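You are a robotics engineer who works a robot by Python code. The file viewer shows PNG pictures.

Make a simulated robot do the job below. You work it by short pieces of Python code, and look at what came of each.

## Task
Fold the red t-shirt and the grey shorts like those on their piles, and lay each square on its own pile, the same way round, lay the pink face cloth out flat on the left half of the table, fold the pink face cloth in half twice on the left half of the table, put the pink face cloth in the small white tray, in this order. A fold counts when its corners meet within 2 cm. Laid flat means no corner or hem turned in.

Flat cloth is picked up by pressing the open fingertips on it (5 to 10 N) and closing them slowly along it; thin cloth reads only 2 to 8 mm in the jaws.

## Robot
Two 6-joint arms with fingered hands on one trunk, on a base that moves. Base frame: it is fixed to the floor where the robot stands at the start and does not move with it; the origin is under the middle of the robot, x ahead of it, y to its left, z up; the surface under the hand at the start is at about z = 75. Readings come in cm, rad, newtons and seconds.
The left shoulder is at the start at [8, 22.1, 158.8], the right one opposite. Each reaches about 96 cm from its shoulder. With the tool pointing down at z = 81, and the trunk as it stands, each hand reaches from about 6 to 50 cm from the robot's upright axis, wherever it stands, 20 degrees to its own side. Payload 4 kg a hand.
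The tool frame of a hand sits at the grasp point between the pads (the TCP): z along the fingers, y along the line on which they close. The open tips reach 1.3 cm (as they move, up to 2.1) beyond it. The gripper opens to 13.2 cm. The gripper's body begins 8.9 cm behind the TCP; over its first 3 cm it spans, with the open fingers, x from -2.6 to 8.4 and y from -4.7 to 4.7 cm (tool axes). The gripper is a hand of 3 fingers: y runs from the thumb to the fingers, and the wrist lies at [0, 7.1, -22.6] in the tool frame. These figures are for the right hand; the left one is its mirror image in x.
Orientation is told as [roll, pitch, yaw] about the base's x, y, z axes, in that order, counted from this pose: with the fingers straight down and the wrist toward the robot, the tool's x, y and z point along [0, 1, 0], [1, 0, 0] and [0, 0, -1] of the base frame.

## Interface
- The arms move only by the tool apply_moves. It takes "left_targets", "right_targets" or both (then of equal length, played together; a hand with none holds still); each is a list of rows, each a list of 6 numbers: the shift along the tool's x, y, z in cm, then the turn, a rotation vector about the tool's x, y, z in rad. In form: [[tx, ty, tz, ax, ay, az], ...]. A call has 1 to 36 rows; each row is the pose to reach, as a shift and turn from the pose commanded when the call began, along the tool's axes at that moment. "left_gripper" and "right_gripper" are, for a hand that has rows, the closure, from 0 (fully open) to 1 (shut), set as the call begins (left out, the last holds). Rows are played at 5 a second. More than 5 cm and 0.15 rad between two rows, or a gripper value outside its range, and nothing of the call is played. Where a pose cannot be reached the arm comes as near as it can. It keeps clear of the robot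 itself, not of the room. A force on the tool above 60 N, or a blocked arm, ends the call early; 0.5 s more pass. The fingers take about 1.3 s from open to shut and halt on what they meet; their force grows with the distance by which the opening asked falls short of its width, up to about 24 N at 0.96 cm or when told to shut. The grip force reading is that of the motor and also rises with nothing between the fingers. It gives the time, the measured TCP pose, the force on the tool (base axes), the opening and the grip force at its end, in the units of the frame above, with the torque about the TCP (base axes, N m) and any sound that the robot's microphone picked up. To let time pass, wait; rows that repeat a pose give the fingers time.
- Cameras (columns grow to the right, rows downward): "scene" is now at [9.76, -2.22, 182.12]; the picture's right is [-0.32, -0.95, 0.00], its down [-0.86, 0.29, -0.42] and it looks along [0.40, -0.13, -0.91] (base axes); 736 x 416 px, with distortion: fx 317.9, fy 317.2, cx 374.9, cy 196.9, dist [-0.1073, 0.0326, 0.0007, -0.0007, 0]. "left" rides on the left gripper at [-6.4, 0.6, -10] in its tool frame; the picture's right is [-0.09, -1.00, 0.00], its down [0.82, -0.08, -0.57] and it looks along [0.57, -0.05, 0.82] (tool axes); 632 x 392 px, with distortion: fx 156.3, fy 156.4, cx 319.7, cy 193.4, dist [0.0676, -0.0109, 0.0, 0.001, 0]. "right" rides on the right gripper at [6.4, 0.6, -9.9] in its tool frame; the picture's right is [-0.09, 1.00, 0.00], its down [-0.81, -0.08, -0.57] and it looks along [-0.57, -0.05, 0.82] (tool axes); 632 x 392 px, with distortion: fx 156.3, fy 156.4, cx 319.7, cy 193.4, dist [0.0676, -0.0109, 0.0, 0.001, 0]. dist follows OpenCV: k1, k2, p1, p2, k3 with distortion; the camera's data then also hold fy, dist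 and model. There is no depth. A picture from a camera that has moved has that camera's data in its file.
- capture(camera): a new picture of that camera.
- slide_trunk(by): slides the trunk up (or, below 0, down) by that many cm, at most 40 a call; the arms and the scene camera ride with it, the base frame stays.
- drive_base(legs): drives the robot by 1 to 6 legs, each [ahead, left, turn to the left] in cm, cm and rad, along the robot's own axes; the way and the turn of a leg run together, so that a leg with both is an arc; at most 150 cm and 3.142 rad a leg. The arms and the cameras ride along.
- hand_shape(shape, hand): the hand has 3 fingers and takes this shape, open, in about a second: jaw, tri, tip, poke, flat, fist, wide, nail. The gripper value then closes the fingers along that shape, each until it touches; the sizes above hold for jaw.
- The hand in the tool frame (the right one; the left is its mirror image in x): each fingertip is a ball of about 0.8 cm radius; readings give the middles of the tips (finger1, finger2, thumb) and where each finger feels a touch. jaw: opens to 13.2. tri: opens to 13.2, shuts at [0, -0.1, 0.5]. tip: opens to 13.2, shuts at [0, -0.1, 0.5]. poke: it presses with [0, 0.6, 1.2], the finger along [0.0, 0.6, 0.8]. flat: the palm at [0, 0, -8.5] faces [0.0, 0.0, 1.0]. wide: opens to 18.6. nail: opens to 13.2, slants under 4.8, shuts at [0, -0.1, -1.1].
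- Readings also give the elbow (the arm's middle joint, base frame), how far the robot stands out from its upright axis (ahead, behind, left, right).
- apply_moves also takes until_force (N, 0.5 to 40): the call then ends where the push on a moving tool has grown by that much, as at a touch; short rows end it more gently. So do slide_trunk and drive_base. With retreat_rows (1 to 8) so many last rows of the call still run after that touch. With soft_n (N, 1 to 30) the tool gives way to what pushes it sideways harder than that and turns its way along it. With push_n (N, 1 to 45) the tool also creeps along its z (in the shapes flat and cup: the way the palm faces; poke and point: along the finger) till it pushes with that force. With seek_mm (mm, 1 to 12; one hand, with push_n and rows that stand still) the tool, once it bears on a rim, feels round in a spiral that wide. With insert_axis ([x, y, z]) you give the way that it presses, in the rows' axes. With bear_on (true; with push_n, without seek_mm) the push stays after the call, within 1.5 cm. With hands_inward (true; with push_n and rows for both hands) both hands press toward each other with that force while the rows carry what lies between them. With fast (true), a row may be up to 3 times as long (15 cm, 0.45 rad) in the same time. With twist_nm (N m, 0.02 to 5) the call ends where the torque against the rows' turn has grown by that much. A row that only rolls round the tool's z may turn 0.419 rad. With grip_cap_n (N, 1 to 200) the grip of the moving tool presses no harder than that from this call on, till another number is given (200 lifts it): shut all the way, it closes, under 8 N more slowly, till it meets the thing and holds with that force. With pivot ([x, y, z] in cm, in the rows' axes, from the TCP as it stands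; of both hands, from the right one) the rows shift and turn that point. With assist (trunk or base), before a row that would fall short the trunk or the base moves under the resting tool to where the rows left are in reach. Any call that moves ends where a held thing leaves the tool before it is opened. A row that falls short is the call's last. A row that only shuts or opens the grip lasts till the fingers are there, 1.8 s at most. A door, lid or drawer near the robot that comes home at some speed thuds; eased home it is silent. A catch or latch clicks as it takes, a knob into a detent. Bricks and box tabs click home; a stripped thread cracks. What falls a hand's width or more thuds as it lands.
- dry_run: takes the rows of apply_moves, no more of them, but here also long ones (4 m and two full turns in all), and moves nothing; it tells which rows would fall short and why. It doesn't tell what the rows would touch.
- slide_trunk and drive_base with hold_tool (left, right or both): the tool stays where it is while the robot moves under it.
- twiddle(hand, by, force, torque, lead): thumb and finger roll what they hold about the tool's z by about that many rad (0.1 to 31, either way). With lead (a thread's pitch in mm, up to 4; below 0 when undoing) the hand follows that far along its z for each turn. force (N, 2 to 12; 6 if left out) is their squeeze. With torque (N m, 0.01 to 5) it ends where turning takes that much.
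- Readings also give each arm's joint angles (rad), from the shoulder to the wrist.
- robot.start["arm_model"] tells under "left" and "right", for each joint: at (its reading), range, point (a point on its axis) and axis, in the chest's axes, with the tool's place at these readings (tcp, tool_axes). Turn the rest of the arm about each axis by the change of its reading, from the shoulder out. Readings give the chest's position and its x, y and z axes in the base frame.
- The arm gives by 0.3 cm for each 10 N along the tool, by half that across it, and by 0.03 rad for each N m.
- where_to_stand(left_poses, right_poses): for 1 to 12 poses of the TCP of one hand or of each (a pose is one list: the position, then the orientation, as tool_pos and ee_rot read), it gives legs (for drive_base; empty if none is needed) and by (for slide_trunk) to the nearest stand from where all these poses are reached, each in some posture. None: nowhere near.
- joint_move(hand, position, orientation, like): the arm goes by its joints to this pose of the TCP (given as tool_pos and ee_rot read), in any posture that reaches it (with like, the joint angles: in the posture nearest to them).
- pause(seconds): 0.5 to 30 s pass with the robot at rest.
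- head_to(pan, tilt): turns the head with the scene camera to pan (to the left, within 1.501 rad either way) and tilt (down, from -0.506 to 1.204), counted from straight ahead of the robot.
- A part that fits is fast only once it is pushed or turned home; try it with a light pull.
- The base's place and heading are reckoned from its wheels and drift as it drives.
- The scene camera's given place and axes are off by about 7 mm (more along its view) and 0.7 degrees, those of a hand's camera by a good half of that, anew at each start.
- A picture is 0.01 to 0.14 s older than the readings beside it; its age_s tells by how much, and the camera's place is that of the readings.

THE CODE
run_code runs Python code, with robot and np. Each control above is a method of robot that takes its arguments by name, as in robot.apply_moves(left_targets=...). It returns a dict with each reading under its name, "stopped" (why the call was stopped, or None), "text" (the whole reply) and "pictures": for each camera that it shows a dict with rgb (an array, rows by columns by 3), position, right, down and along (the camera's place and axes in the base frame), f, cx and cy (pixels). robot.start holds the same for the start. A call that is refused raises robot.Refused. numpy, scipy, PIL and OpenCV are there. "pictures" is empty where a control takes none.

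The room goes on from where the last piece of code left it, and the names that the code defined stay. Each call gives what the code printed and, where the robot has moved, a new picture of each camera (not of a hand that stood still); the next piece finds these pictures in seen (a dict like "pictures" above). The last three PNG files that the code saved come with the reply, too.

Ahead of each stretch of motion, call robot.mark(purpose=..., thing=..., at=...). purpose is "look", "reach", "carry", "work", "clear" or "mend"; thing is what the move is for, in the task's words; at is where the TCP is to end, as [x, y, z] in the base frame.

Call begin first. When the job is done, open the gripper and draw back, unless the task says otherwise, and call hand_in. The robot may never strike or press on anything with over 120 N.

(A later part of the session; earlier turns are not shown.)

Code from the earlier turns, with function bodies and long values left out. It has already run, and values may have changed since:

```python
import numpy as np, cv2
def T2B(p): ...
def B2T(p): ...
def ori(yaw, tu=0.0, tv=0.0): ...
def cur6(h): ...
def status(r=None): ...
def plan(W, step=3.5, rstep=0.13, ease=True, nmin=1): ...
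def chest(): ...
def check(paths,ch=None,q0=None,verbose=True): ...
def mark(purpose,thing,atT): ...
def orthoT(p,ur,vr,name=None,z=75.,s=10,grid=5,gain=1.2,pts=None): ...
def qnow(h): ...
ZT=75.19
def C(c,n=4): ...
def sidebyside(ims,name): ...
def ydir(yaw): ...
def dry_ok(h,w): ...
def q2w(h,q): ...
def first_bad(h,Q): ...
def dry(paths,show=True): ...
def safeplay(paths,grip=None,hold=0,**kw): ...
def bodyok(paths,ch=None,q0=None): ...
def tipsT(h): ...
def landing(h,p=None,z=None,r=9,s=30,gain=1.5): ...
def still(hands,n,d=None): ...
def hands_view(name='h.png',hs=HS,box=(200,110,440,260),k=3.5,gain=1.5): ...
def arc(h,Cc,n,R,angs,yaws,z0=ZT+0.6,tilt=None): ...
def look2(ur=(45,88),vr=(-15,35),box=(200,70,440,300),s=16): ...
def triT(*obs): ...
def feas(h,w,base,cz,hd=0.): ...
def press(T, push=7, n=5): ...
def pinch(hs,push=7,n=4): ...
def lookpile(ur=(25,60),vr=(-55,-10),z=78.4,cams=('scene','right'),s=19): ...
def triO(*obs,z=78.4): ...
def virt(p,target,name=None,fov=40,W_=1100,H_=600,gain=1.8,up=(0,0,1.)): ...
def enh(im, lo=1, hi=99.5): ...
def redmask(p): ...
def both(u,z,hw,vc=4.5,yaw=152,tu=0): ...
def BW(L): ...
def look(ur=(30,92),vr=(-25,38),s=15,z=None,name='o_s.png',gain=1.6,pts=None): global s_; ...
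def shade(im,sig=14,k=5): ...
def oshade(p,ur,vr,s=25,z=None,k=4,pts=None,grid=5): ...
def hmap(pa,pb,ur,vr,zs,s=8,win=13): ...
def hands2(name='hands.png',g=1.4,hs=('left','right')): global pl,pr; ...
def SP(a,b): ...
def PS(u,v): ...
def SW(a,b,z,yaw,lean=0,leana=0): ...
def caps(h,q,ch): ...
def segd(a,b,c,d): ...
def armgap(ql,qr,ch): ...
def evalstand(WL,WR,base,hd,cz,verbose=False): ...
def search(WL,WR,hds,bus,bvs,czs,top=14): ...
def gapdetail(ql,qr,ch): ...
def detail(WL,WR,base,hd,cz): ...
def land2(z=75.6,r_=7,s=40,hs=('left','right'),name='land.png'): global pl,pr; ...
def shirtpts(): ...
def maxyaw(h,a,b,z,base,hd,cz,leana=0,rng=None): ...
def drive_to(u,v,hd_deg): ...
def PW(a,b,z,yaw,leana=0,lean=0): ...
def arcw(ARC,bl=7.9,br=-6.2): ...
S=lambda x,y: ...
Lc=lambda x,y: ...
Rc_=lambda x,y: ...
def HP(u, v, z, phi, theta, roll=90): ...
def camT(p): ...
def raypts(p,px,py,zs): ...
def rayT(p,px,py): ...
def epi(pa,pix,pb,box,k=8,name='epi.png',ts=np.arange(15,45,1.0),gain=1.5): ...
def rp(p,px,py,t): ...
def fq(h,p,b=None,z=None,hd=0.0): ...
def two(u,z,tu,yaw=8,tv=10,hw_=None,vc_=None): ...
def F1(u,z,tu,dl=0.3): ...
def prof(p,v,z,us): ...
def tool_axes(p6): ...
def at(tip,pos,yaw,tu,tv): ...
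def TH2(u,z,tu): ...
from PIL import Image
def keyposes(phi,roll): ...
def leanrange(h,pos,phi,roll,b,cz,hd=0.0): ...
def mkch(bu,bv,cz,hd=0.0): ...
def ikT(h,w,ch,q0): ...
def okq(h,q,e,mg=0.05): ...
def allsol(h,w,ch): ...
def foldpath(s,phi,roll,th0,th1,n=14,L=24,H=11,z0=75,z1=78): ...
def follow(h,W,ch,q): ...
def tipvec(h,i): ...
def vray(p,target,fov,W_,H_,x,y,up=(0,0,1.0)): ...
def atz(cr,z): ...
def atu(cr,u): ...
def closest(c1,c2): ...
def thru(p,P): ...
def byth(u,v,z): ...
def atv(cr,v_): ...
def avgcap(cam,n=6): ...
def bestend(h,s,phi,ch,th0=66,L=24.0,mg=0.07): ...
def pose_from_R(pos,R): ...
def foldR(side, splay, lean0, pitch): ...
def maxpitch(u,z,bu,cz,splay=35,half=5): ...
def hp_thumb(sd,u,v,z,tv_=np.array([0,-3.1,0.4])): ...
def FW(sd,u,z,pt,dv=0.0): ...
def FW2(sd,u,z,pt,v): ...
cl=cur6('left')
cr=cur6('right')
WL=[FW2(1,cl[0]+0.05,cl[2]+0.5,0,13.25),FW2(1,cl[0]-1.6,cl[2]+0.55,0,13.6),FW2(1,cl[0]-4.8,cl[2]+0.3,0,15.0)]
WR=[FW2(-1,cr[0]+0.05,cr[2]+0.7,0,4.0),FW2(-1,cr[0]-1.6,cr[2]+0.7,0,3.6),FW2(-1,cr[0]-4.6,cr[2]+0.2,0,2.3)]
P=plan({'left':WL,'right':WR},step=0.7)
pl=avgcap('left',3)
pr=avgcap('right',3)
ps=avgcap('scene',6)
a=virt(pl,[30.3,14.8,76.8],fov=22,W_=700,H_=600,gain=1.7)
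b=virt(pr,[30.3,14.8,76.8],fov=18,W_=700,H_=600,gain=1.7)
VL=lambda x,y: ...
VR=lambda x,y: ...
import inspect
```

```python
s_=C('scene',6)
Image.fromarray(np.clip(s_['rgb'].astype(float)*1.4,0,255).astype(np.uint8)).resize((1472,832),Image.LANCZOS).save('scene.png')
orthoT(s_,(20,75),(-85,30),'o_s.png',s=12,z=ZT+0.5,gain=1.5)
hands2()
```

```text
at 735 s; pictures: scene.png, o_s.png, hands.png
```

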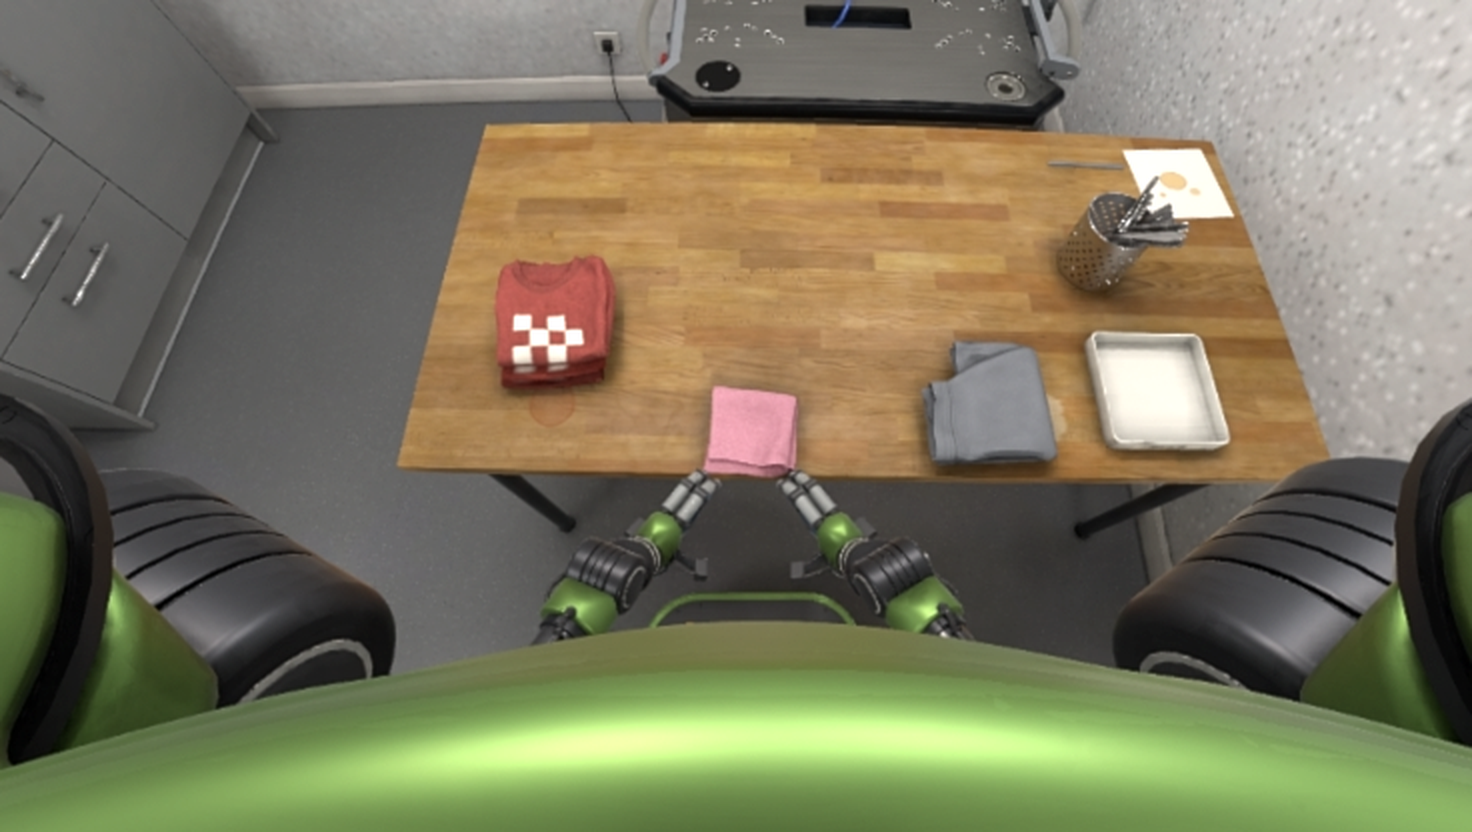

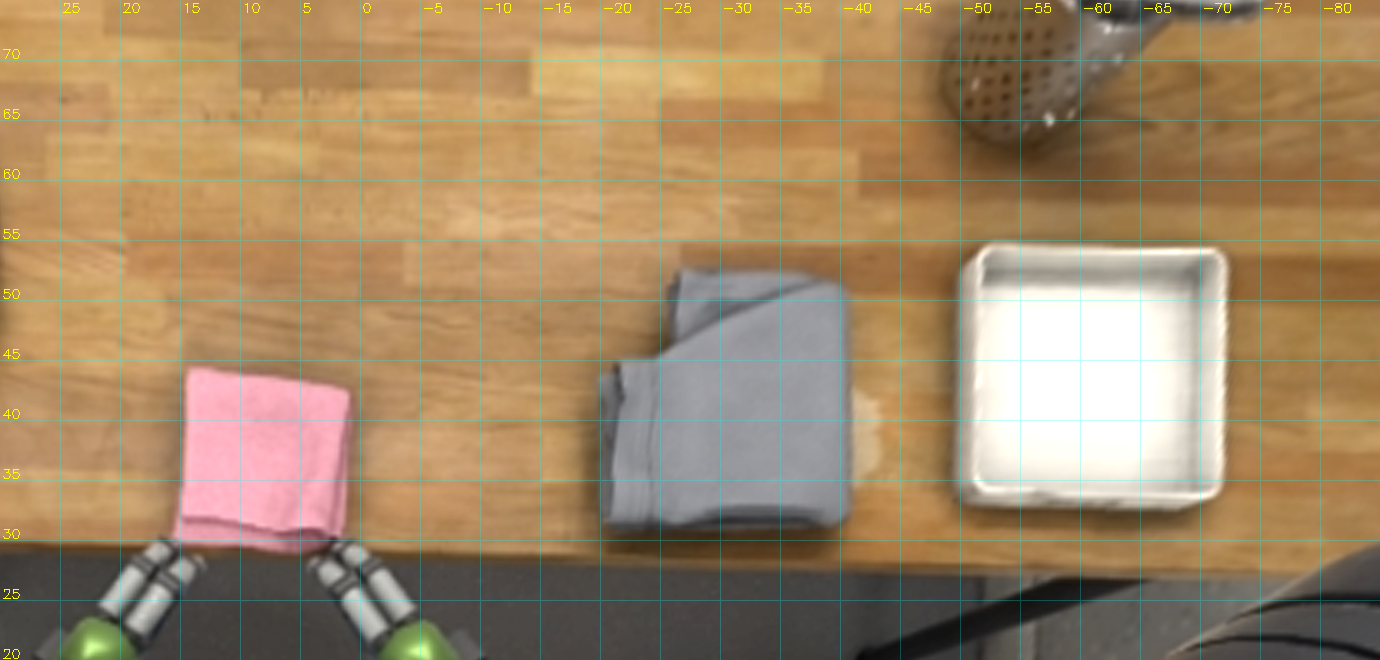

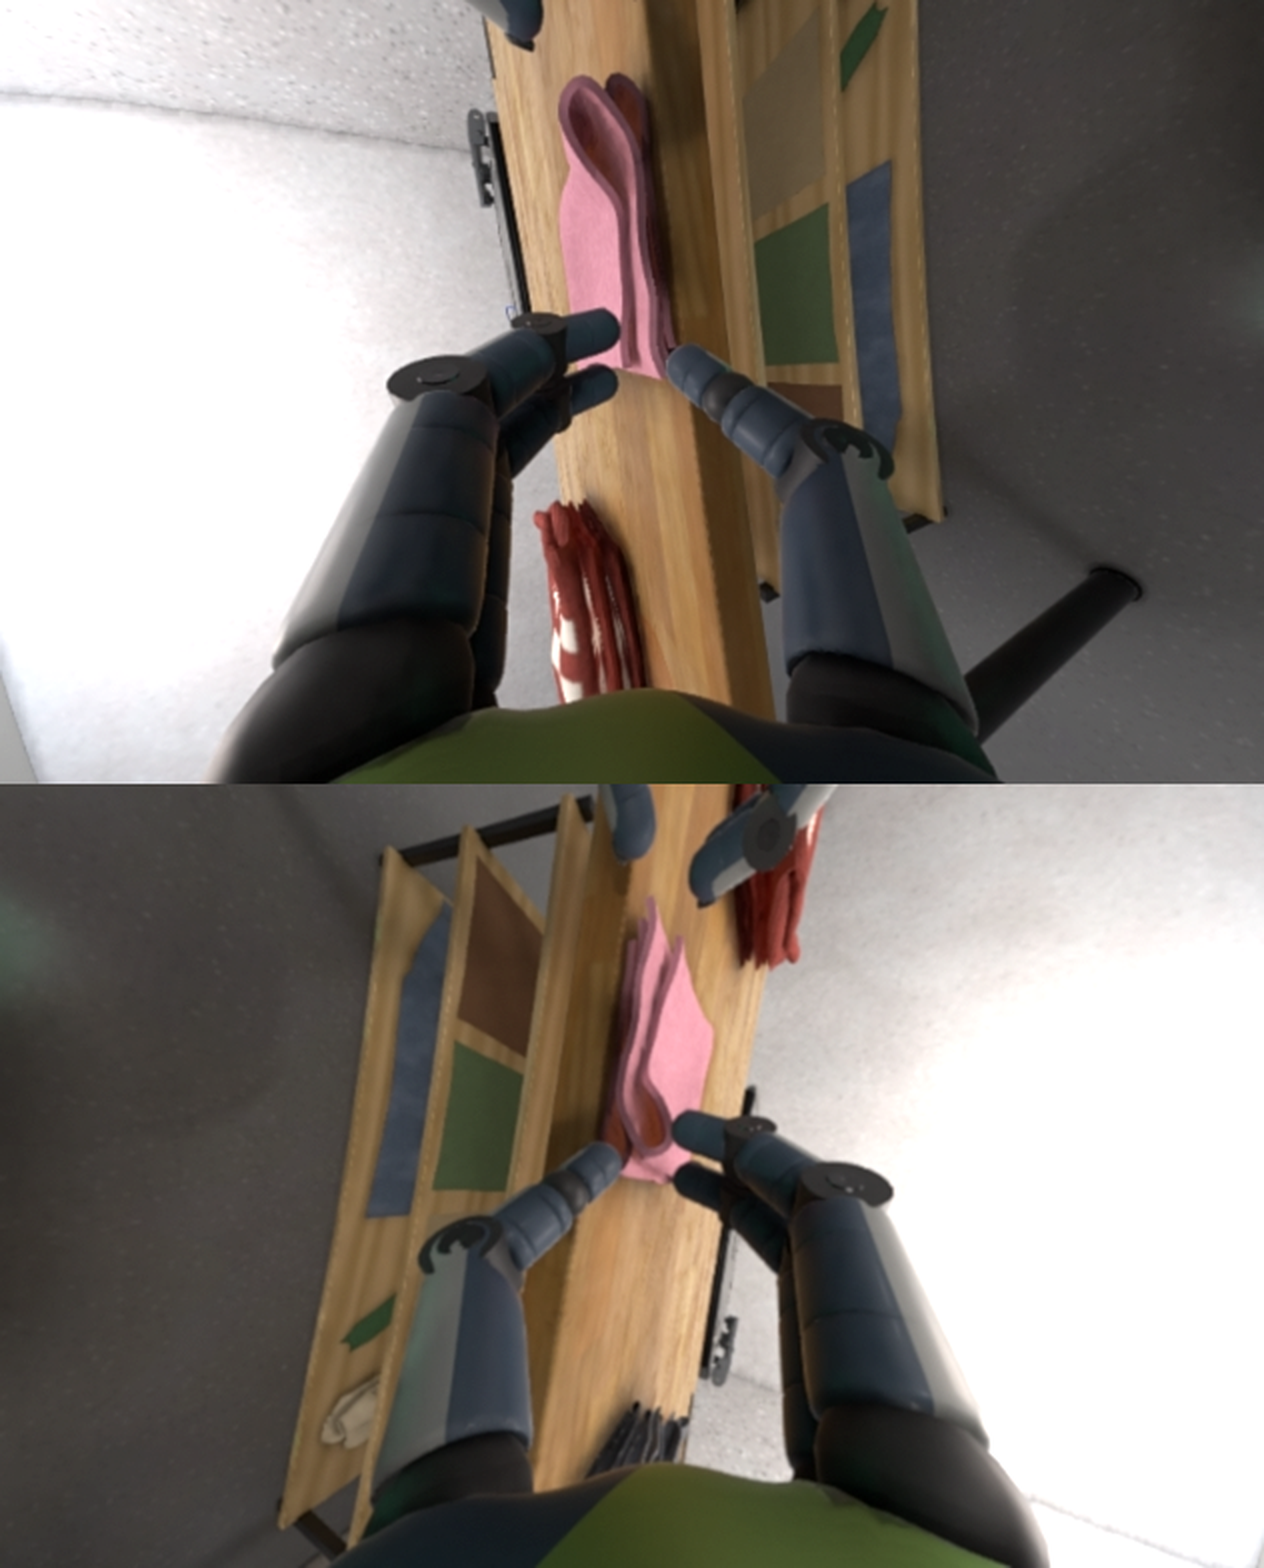

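```python
pl=C('left',10); pr=C('right',10); s_=C('scene',12)
virt(pl,[32,9,77],'vl.png',fov=62,W_=1400,H_=560,gain=1.9)
virt(pr,[32,9,77],'vr.png',fov=62,W_=1400,H_=560,gain=1.9)
virt(s_,[36,8,77],'vs.png',fov=14,W_=1000,H_=900,gain=1.3,up=(1,0,0))
print(B2T(pl['position']),B2T(pr['position']),B2T(s_['position']))
```

```text
[15.66 15.35 83.43] [14.31  2.27 84.  ] [  1.83   8.31 170.67]
at 735 s; pictures: vl.png, vr.png, vs.png
```

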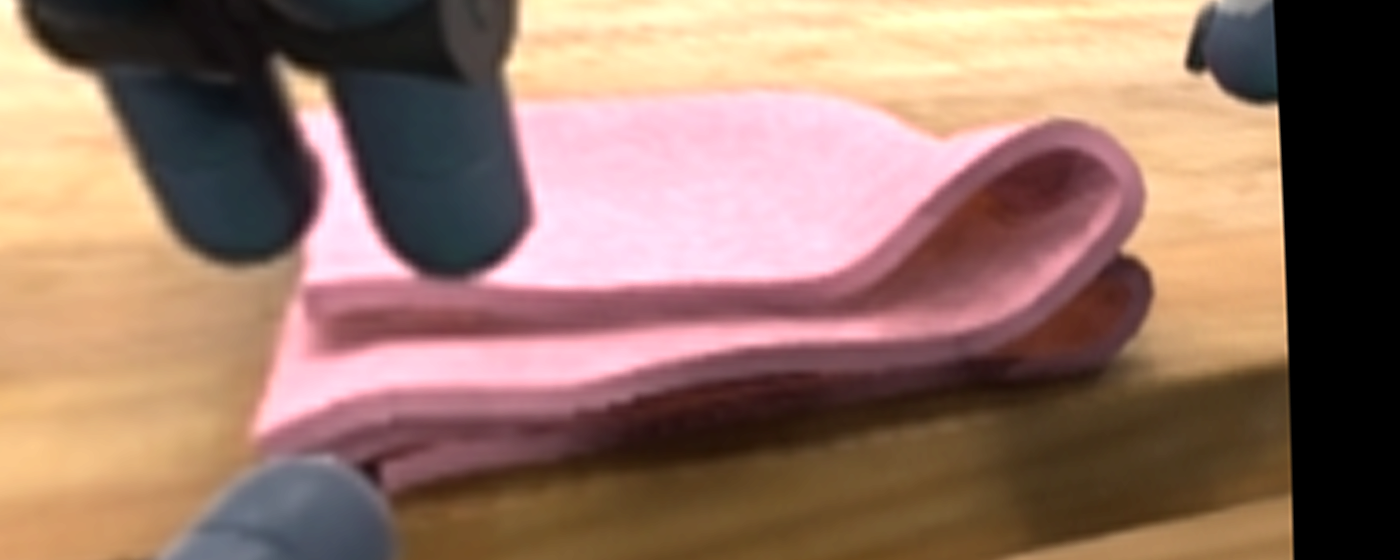

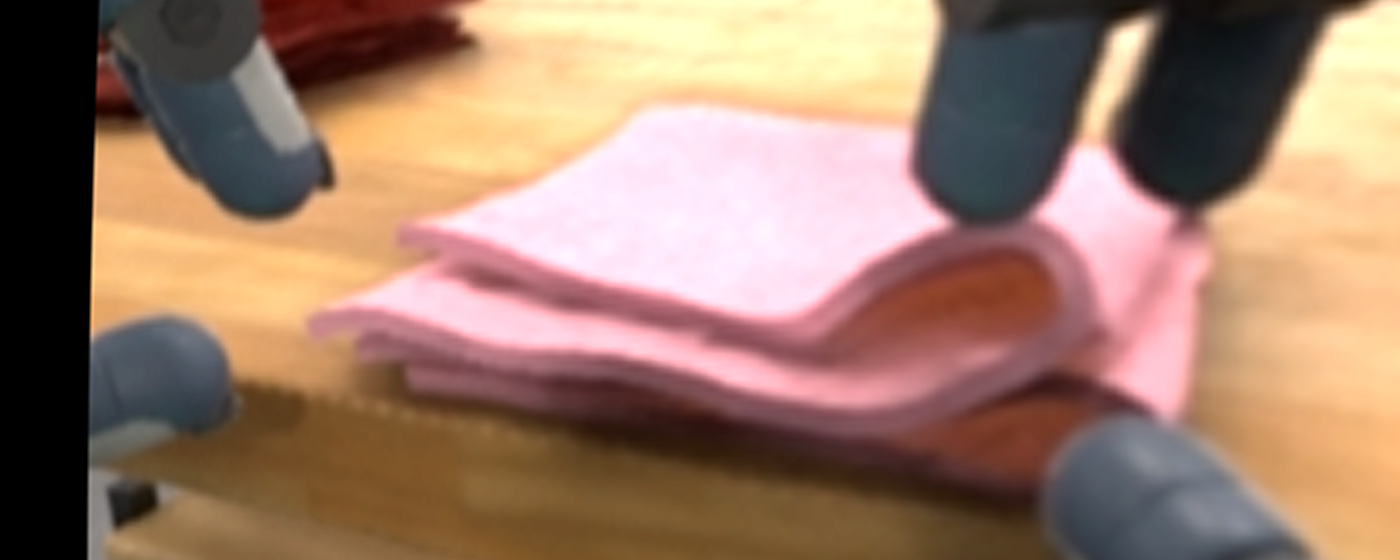

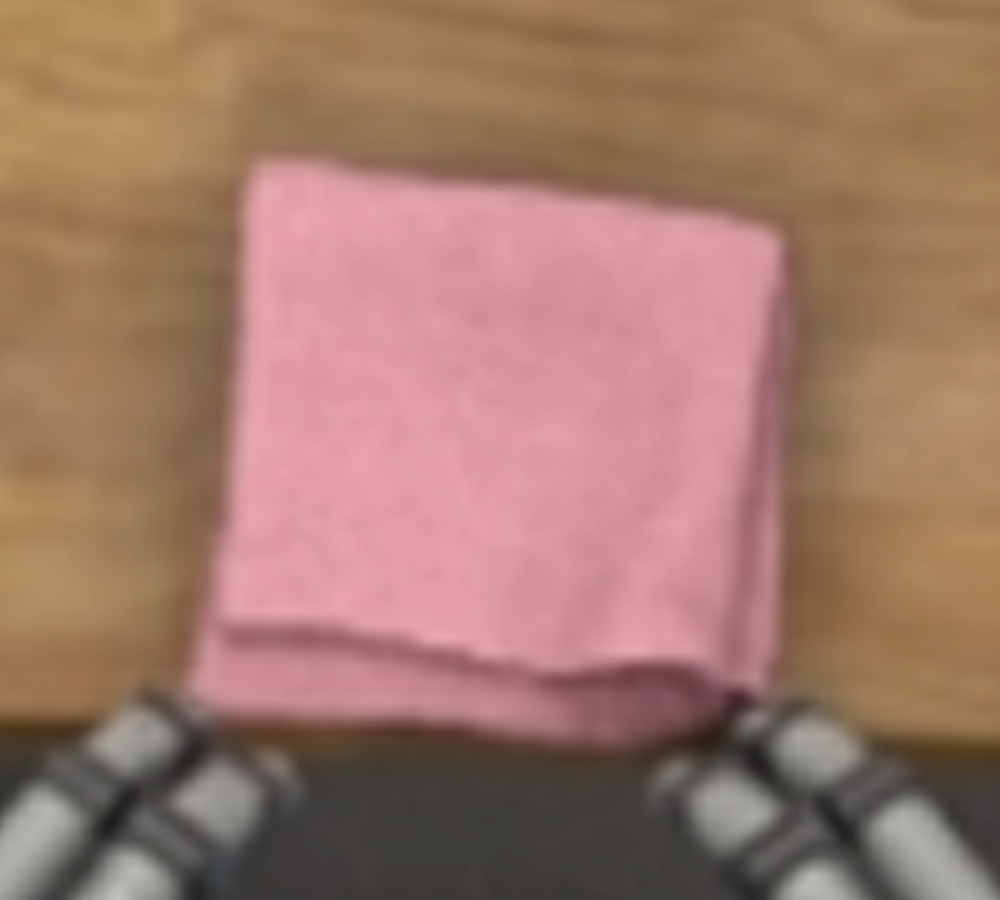

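```python
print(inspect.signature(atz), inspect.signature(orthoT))
orthoT(s_,(-10,70),(-125,-55),'floor.png',z=0.0,s=10,gain=2.2)
orthoT(s_,(26,62),(-78,-42),'tray79.png',z=79.0,s=28,grid=2,gain=1.0)
r=robot.capture(camera='scene')
print(r['text'])
```

```text
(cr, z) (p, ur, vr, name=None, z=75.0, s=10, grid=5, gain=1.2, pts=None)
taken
at 735 s; pictures: floor.png, tray79.png
```

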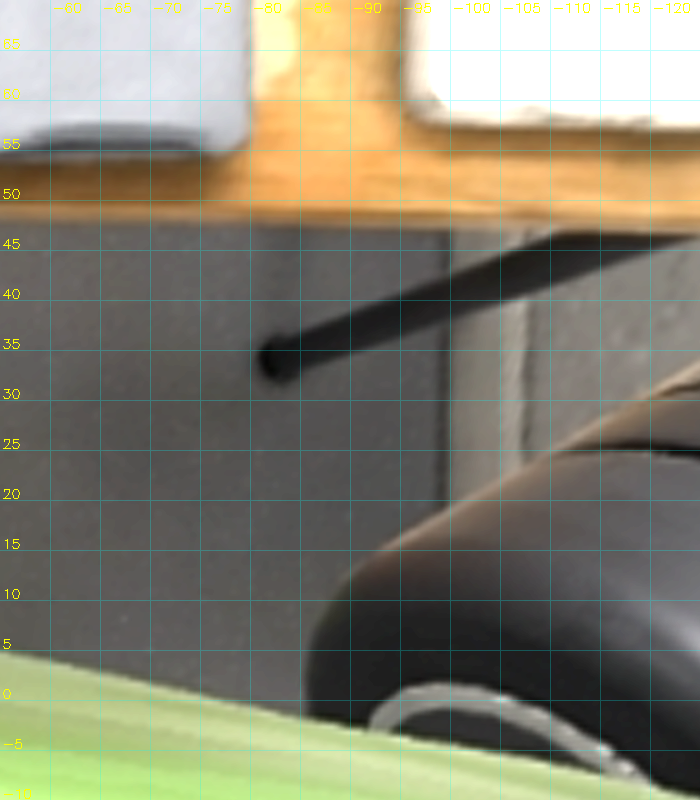

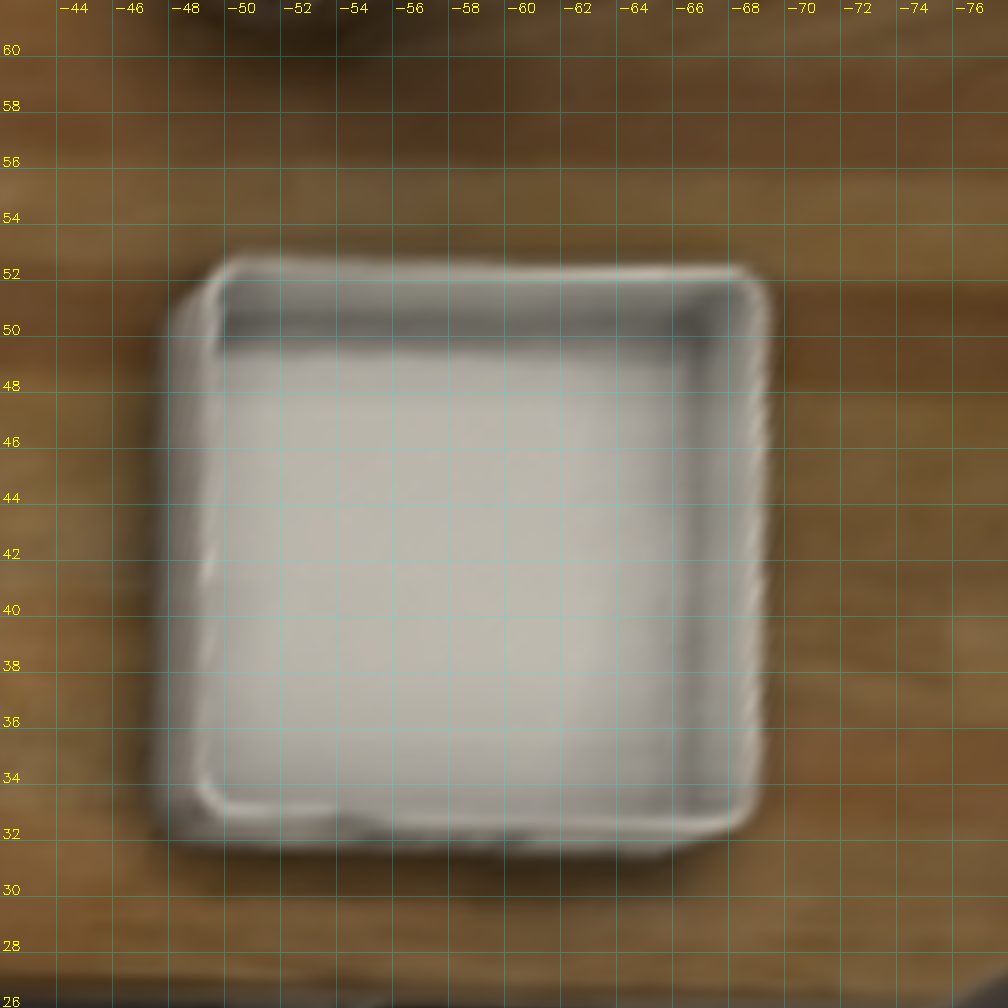

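```python
print(tipsT('left')); print(tipsT('right'))
def Rof(p): return ori(*p[3:6])
for h in ('left','right'):
    p=np.array(cur6(h)); R=Rof(p); t=tipsT(h)
    t=t if not isinstance(t,dict) else np.array(list(t.values()))
    print(h,np.round((np.array(t)-p[:3])@R,2))
```

```text
[[26.7  13.47 80.25]
 [28.07 15.39 80.17]
 [26.11 15.25 77.05]]
[[26.18  3.94 81.15]
 [27.53  1.91 81.1 ]
 [25.6   1.97 77.8 ]]
left [[-1.13  1.71  0.49]
 [ 1.23  1.65  0.54]
 [ 0.   -1.82  0.37]]
right [[ 1.24  1.82  0.54]
 [-1.19  1.75  0.5 ]
 [-0.04 -1.89  0.38]]
at 735 s; pictures: none, as the robot has not moved
```

```python
TV=np.array([0,-1.89,0.38])
def PT(sd,u,v,z,pitch,tv_=TV):
    R=foldR(sd,35,67,pitch)
    return pose_from_R(np.array([u,v,z])-R@tv_,R)
W=[PT(-1,26.6,3.2,81.2,8),PT(-1,32,7,82,22),PT(-1,37.5,8.8,79.8,30)]
P=plan({'right':W})
o=check(P); print(bodyok(P))
ql=qnow('left')
print([gapdetail(ql,q,chest())[0] for q in o['right'][0]])
P2=plan({'right':W+[PT(-1,37.5,8.8,77.5,30),PT(-1,40,8.8,77.5,30),PT(-1,38,8.8,83,30),PT(-1,40,8.8,77.5,30),PT(-1,34,8.8,77.5,30)]})
o=check(P2); print(bodyok(P2)); print(np.round(o['right'][1],2))
print([gapdetail(ql,q,chest())[0][0] for q in o['right'][0]])
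dry(P2)
```

```text
chk right n 7 err 0.01 margin [1.37 0.55 0.67 2.57 0.48 2.81] maxdq [0.03 0.13 0.11 0.05 0.23 0.04] |q5|min 0.67 elbow zmin 109 qend [-0.36 -0.08  1.57  0.29 -1.52 -0.19]
True
[(7.3, 'cam', 'cam'), (7.5, 'cam', 'cam'), (7.8, 'cam', 'cam'), (7.1, 'fing', 'fing'), (6.9, 'fing', 'thumb'), (7.7, 'fing', 'thumb'), (8.4, 'fing', 'cam'), (8.5, 'fing', 'cam')]
 chk right n 14 err 0.01 margin [1.37 0.55 0.67 2.57 0.43 2.77] maxdq [0.03 0.12 0.14 0.05 0.22 0.04] |q5|min 0.67 elbow zmin 109 qend [-0.4  -0.15  1.58  0.3  -1.45 -0.18]
True
0.01
[7.3, 7.5, 7.8, 7.1, 6.9, 7.8, 8.8, 7.1, 8.8, 10.1, 10.1, 8.6, 6.9, 5.9, 5.5]
dry: every row is in reach
at 735 s; pictures: scene
```

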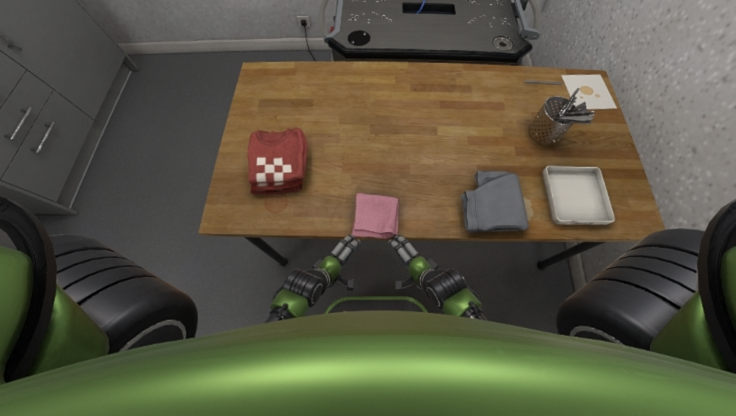

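```python
mark('reach','pink face cloth',W[-1][:3])
r=safeplay(plan({'right':W}))
print(r['text'][:1500])
status()
pr=C('right',8); pl=C('left',8)
print(B2T(pr['position']))
virt(pr,[30.5,14.5,77],'vr.png',fov=40,W_=1000,H_=800,gain=1.5,up=(1,0,0))
virt(pl,[34,9,77],'vl.png',fov=62,W_=1400,H_=560,gain=1.9)
```

```text
t: 736.6
left_tool_pos: [29.8, 7.06, 78.77]
left_ee_rot: [-0.008, -1.166, -0.89]
left_wrist_force: [0.0, 0.6, 0.3]
left_torque: [0.0, -0.02, 0.01]
left_grip_width: 1.76
left_grip_force: 0.1
left_shape: jaw
left_fingertips: [[-1.13, 1.71, 0.49], [1.23, 1.65, 0.54], [0.0, -1.82, 0.37]]
left_joint angles: [-0.429, -0.579, 0.0, 1.693, 0.14, -0.656, -0.274]
left_elbow: [-3.22, 39.99, 112.91]
right_tool_pos: [39.56, -2.08, 81.28]
right_ee_rot: [0.389, -0.697, 0.007]
right_wrist_force: [-1.0, 0.3, -0.2]
right_torque: [0.01, 0.01, -0.03]
right_grip_width: 2.08
right_grip_force: 0.0
right_shape: jaw
right_fingertips: [[1.24, 1.82, 0.54], [-1.19, 1.75, 0.5], [-0.04, -1.89, 0.38]]
right_joint angles: [-0.368, -0.082, 0.0, 1.573, 0.298, -1.511, -0.199]
right_elbow: [-1.75, -13.73, 108.24]
right joints allow a turn about the tool's z of: [3.142, -2.618]
trunk travel left (down, up): [-71.4, 12.6]
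robot x, y, heading: [-4.58, 9.76, -0.288]
stands out: [49.4, 29.0, 36.5, 31.3]
chest position: [-3.96, 9.83, 146.12]
chest axes: [[0.9593, -0.2824, -0.0008], [0.2824, 0.9593, -0.0003], [0.0009, 0.0001, 1.0]]
head pan, tilt: [0.0, 1.15]
t 736.6 stopped None base [-7.1  8.1] -0.288 chest z 146.12
  left [ 26.6  15.2  78.8 -34.9  54.7 -38.4] F [-0.2  0.6  0.3] w 1.76 gf 0.1 q [-0.43 -0.58  1.69  0.14 -0.66 -0.27]
  right [38.5  9.2 81.3 25.  29.2 34. ] F [-1.   0.  -0.2] w 2.08 gf 0.0 q [-0.37 -0.08  1.57  0.3  -1.51 -0.2 ]
[30.79  9.12 90.72]
at 737 s; pictures: scene, right, vr.png, vl.png
```

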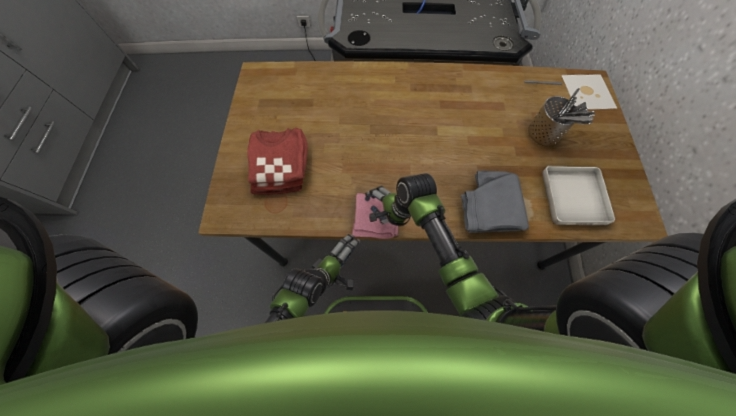

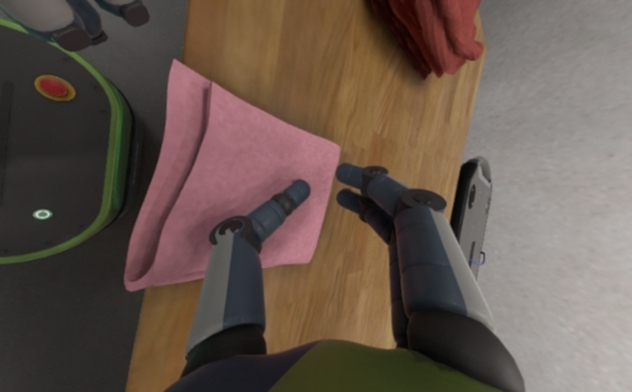

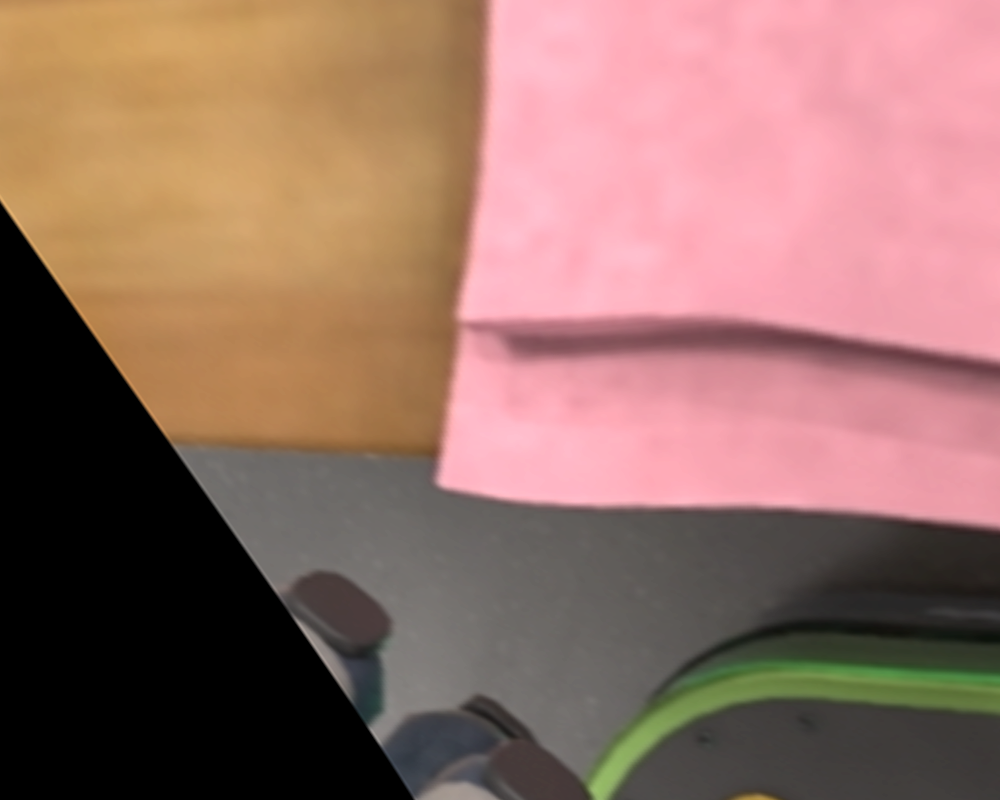

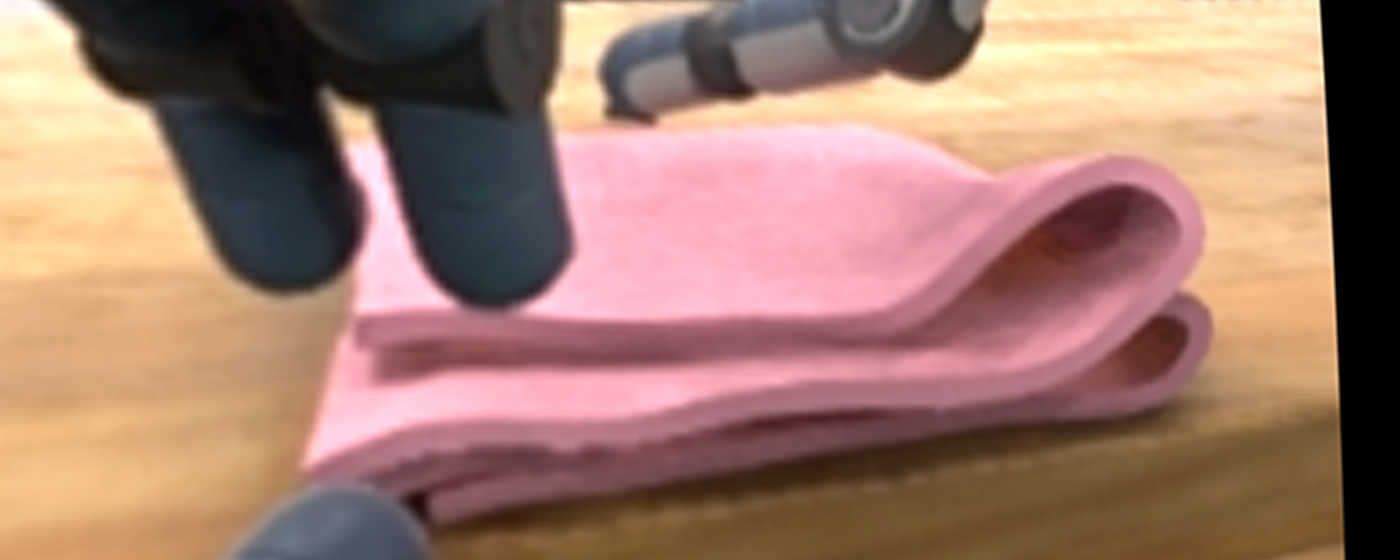

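```python
def vray2(p,target,fov,W_,H_,x,y,up=(0,0,1.)):
    o=np.asarray(p['position']); a=T2B(target)-o; a/=np.linalg.norm(a); rt=np.cross(a,T2B(up)); rt/=np.linalg.norm(rt); dn=np.cross(a,rt)
    f=W_/2/np.tan(np.radians(fov/2)); d=a+(x-W_/2)/f*rt+(y-H_/2)/f*dn; d/=np.linalg.norm(d)
    return B2T(o),B2T(d)
def tri2(rays):
    A=np.zeros((3,3)); b=np.zeros(3)
    for o,d in rays:
        M=np.eye(3)-np.outer(d,d); A+=M; b+=M@o
    X=np.linalg.solve(A,b)
    return X,[round(float(np.linalg.norm((np.eye(3)-np.outer(d,d))@(X-o))),2) for o,d in rays]
L1=tri2([vray2(pr,[30.5,14.5,77],40,1000,800,456,323,(1,0,0)),vray2(pl,[34,9,77],62,1400,560,355,318)])
L2=tri2([vray2(pr,[30.5,14.5,77],40,1000,800,436,486,(1,0,0)),vray2(pl,[34,9,77],62,1400,560,303,463)])
print(L1,L2,L1[0]-L2[0],np.linalg.norm((L1[0]-L2[0])[:2]))
orthoT(pr,(26,46),(-2,18),'top.png',z=77.2,s=45,grid=1,gain=1.4)
```

```text
(array([31.32, 14.78, 77.88]), [0.14, 0.14]) (array([29.55, 15.59, 76.67]), [0.18, 0.18]) [ 1.78 -0.8   1.21] 1.94994680939167
at 737 s; pictures: top.png
```

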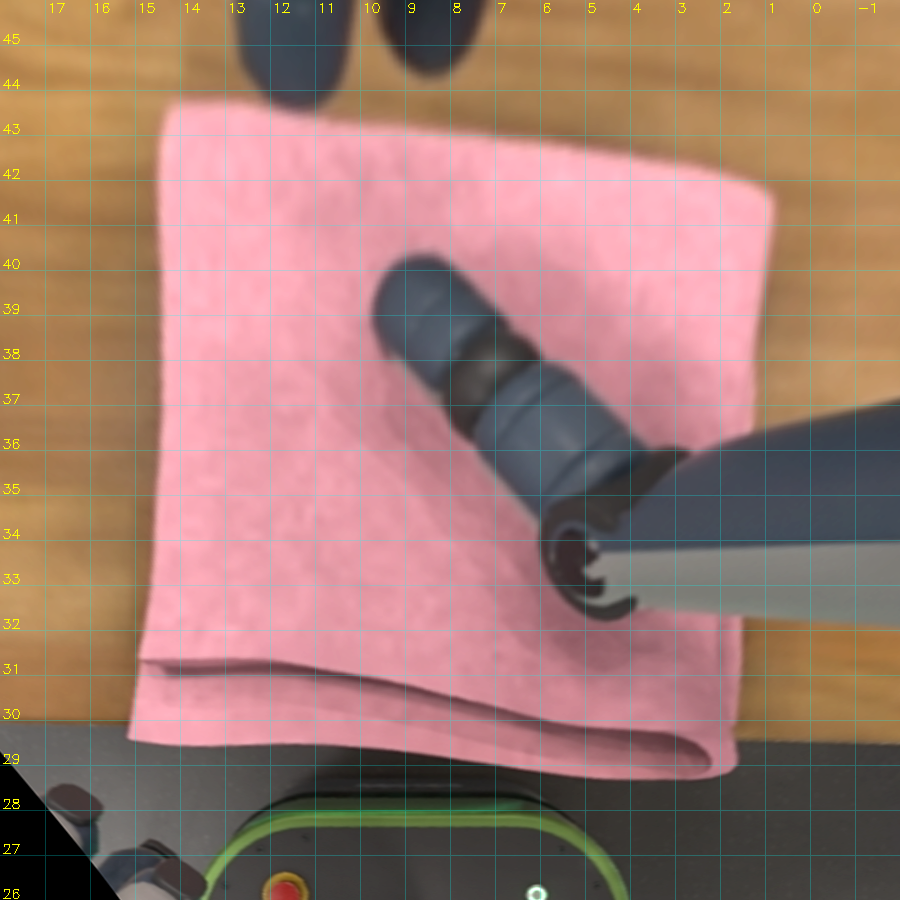

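```python
tgt=PT(-1,37.8,8.0,76.9,30)
mark('work','pink face cloth',PT(-1,40.3,8.0,77.4,30)[:3])
r=safeplay(plan({'right':[tgt]},step=0.5,ease=False),until_force=2.0)
status(); print(tipsT('right'))
pl=C('left',6)
virt(pl,[34,9,77],'vl.png',fov=62,W_=1400,H_=560,gain=1.9)
```

```text
STOPPED stopped in row 7 (right hand): the force on the tool changed by as much as was asked; the commanded pose now lies on the row's line, as far along as the tool got
t 738.8 stopped stopped in row 7 (right hand): the force on the tool changed by as much as was asked; the commanded pose now lies on the row's line, as far along as the tool got base [-7.1  8.1] -0.288 chest z 146.12
  left [ 26.6  15.2  78.8 -34.9  54.7 -38.4] F [ 0.7 -0.3  0.8] w 1.76 gf 0.0 q [-0.43 -0.58  1.69  0.14 -0.66 -0.27]
  right [39.2  8.3 78.7 25.  29.1 33.5] F [0.1 0.8 2.1] w 1.96 gf 0.0 q [-0.35 -0.06  1.47  0.29 -1.44 -0.24]
[[40.13 10.05 79.81]
 [41.27  8.02 79.1 ]
 [38.    8.12 77.24]]
at 739 s; pictures: scene, right, vl.png
```

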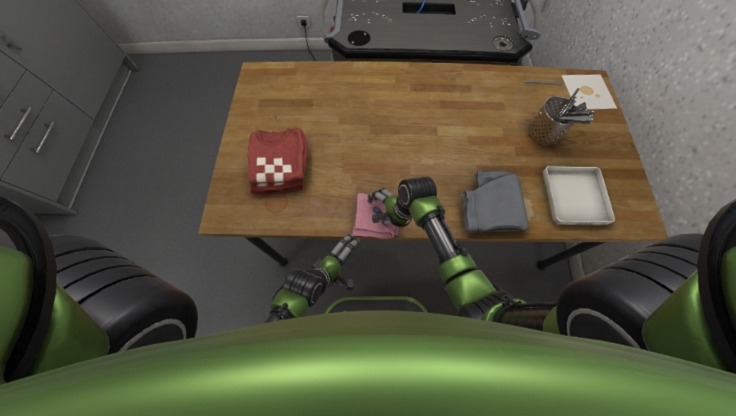

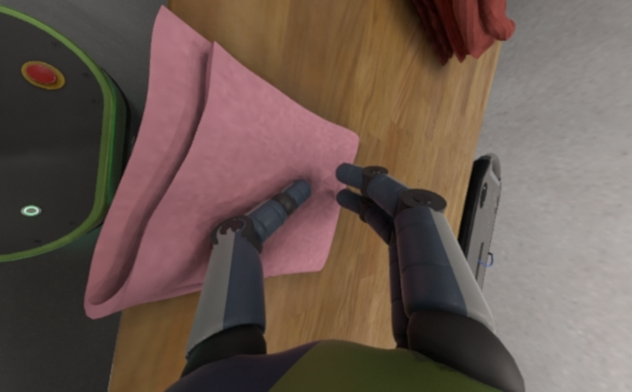

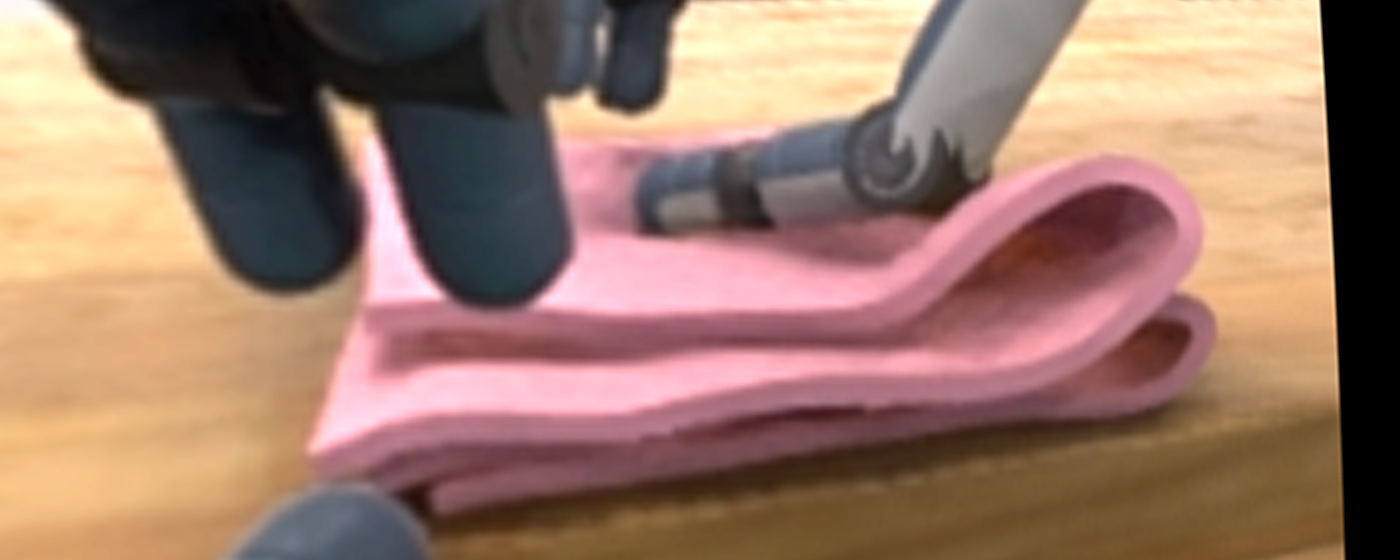

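```python
p0=np.array(cur6('right'))
a=p0.copy(); a[0]+=2.3
b=a.copy(); b[2]+=1.5
c=a.copy(); c[2]+=4.0; c[0]-=0.5
r=safeplay(plan({'right':[list(a)]},step=0.6))
status()
mark('clear','pink face cloth',c[:3])
r=safeplay(plan({'right':[list(b),list(c)]},step=1.5),hold=4)
status()
pr=C('right',8); pl=C('left',8)
print(B2T(pr['position']))
virt(pr,[32.8,14.5,77],'vr.png',fov=40,W_=1000,H_=800,gain=1.5,up=(1,0,0))
virt(pl,[36,9,77],'vl.png',fov=62,W_=1400,H_=560,gain=1.9)
orthoT(pr,(27,48),(-2,18),'top.png',z=77.2,s=45,grid=1,gain=1.4)
```

```text
t 740.7 stopped None base [-7.1  8.1] -0.288 chest z 146.12
  left [ 26.6  15.2  78.8 -35.1  54.6 -38.6] F [ 0.2 -0.6 -0.2] w 1.76 gf 0.0 q [-0.43 -0.58  1.69  0.14 -0.66 -0.27]
  right [41.5  8.3 78.7 25.  29.1 33.5] F [-0.5 -0.1  3.2] w 2.04 gf 0.1 q [-0.33  0.    1.41  0.29 -1.45 -0.26]
t 742.5 stopped None base [-7.1  8.1] -0.288 chest z 146.12
  left [ 26.6  15.2  78.8 -35.   54.5 -38.6] F [-0.4  0.7 -0.7] w 1.76 gf 0.0 q [-0.43 -0.58  1.69  0.14 -0.66 -0.27]
  right [41.1  8.4 82.7 25.  29.1 33.5] F [ 0.2 -0.   0.3] w 2.0 gf 0.1 q [-0.33 -0.04  1.57  0.29 -1.56 -0.22]
[32.98  8.36 92.04]
at 743 s; pictures: scene, right, vr.png, vl.png, top.png
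```

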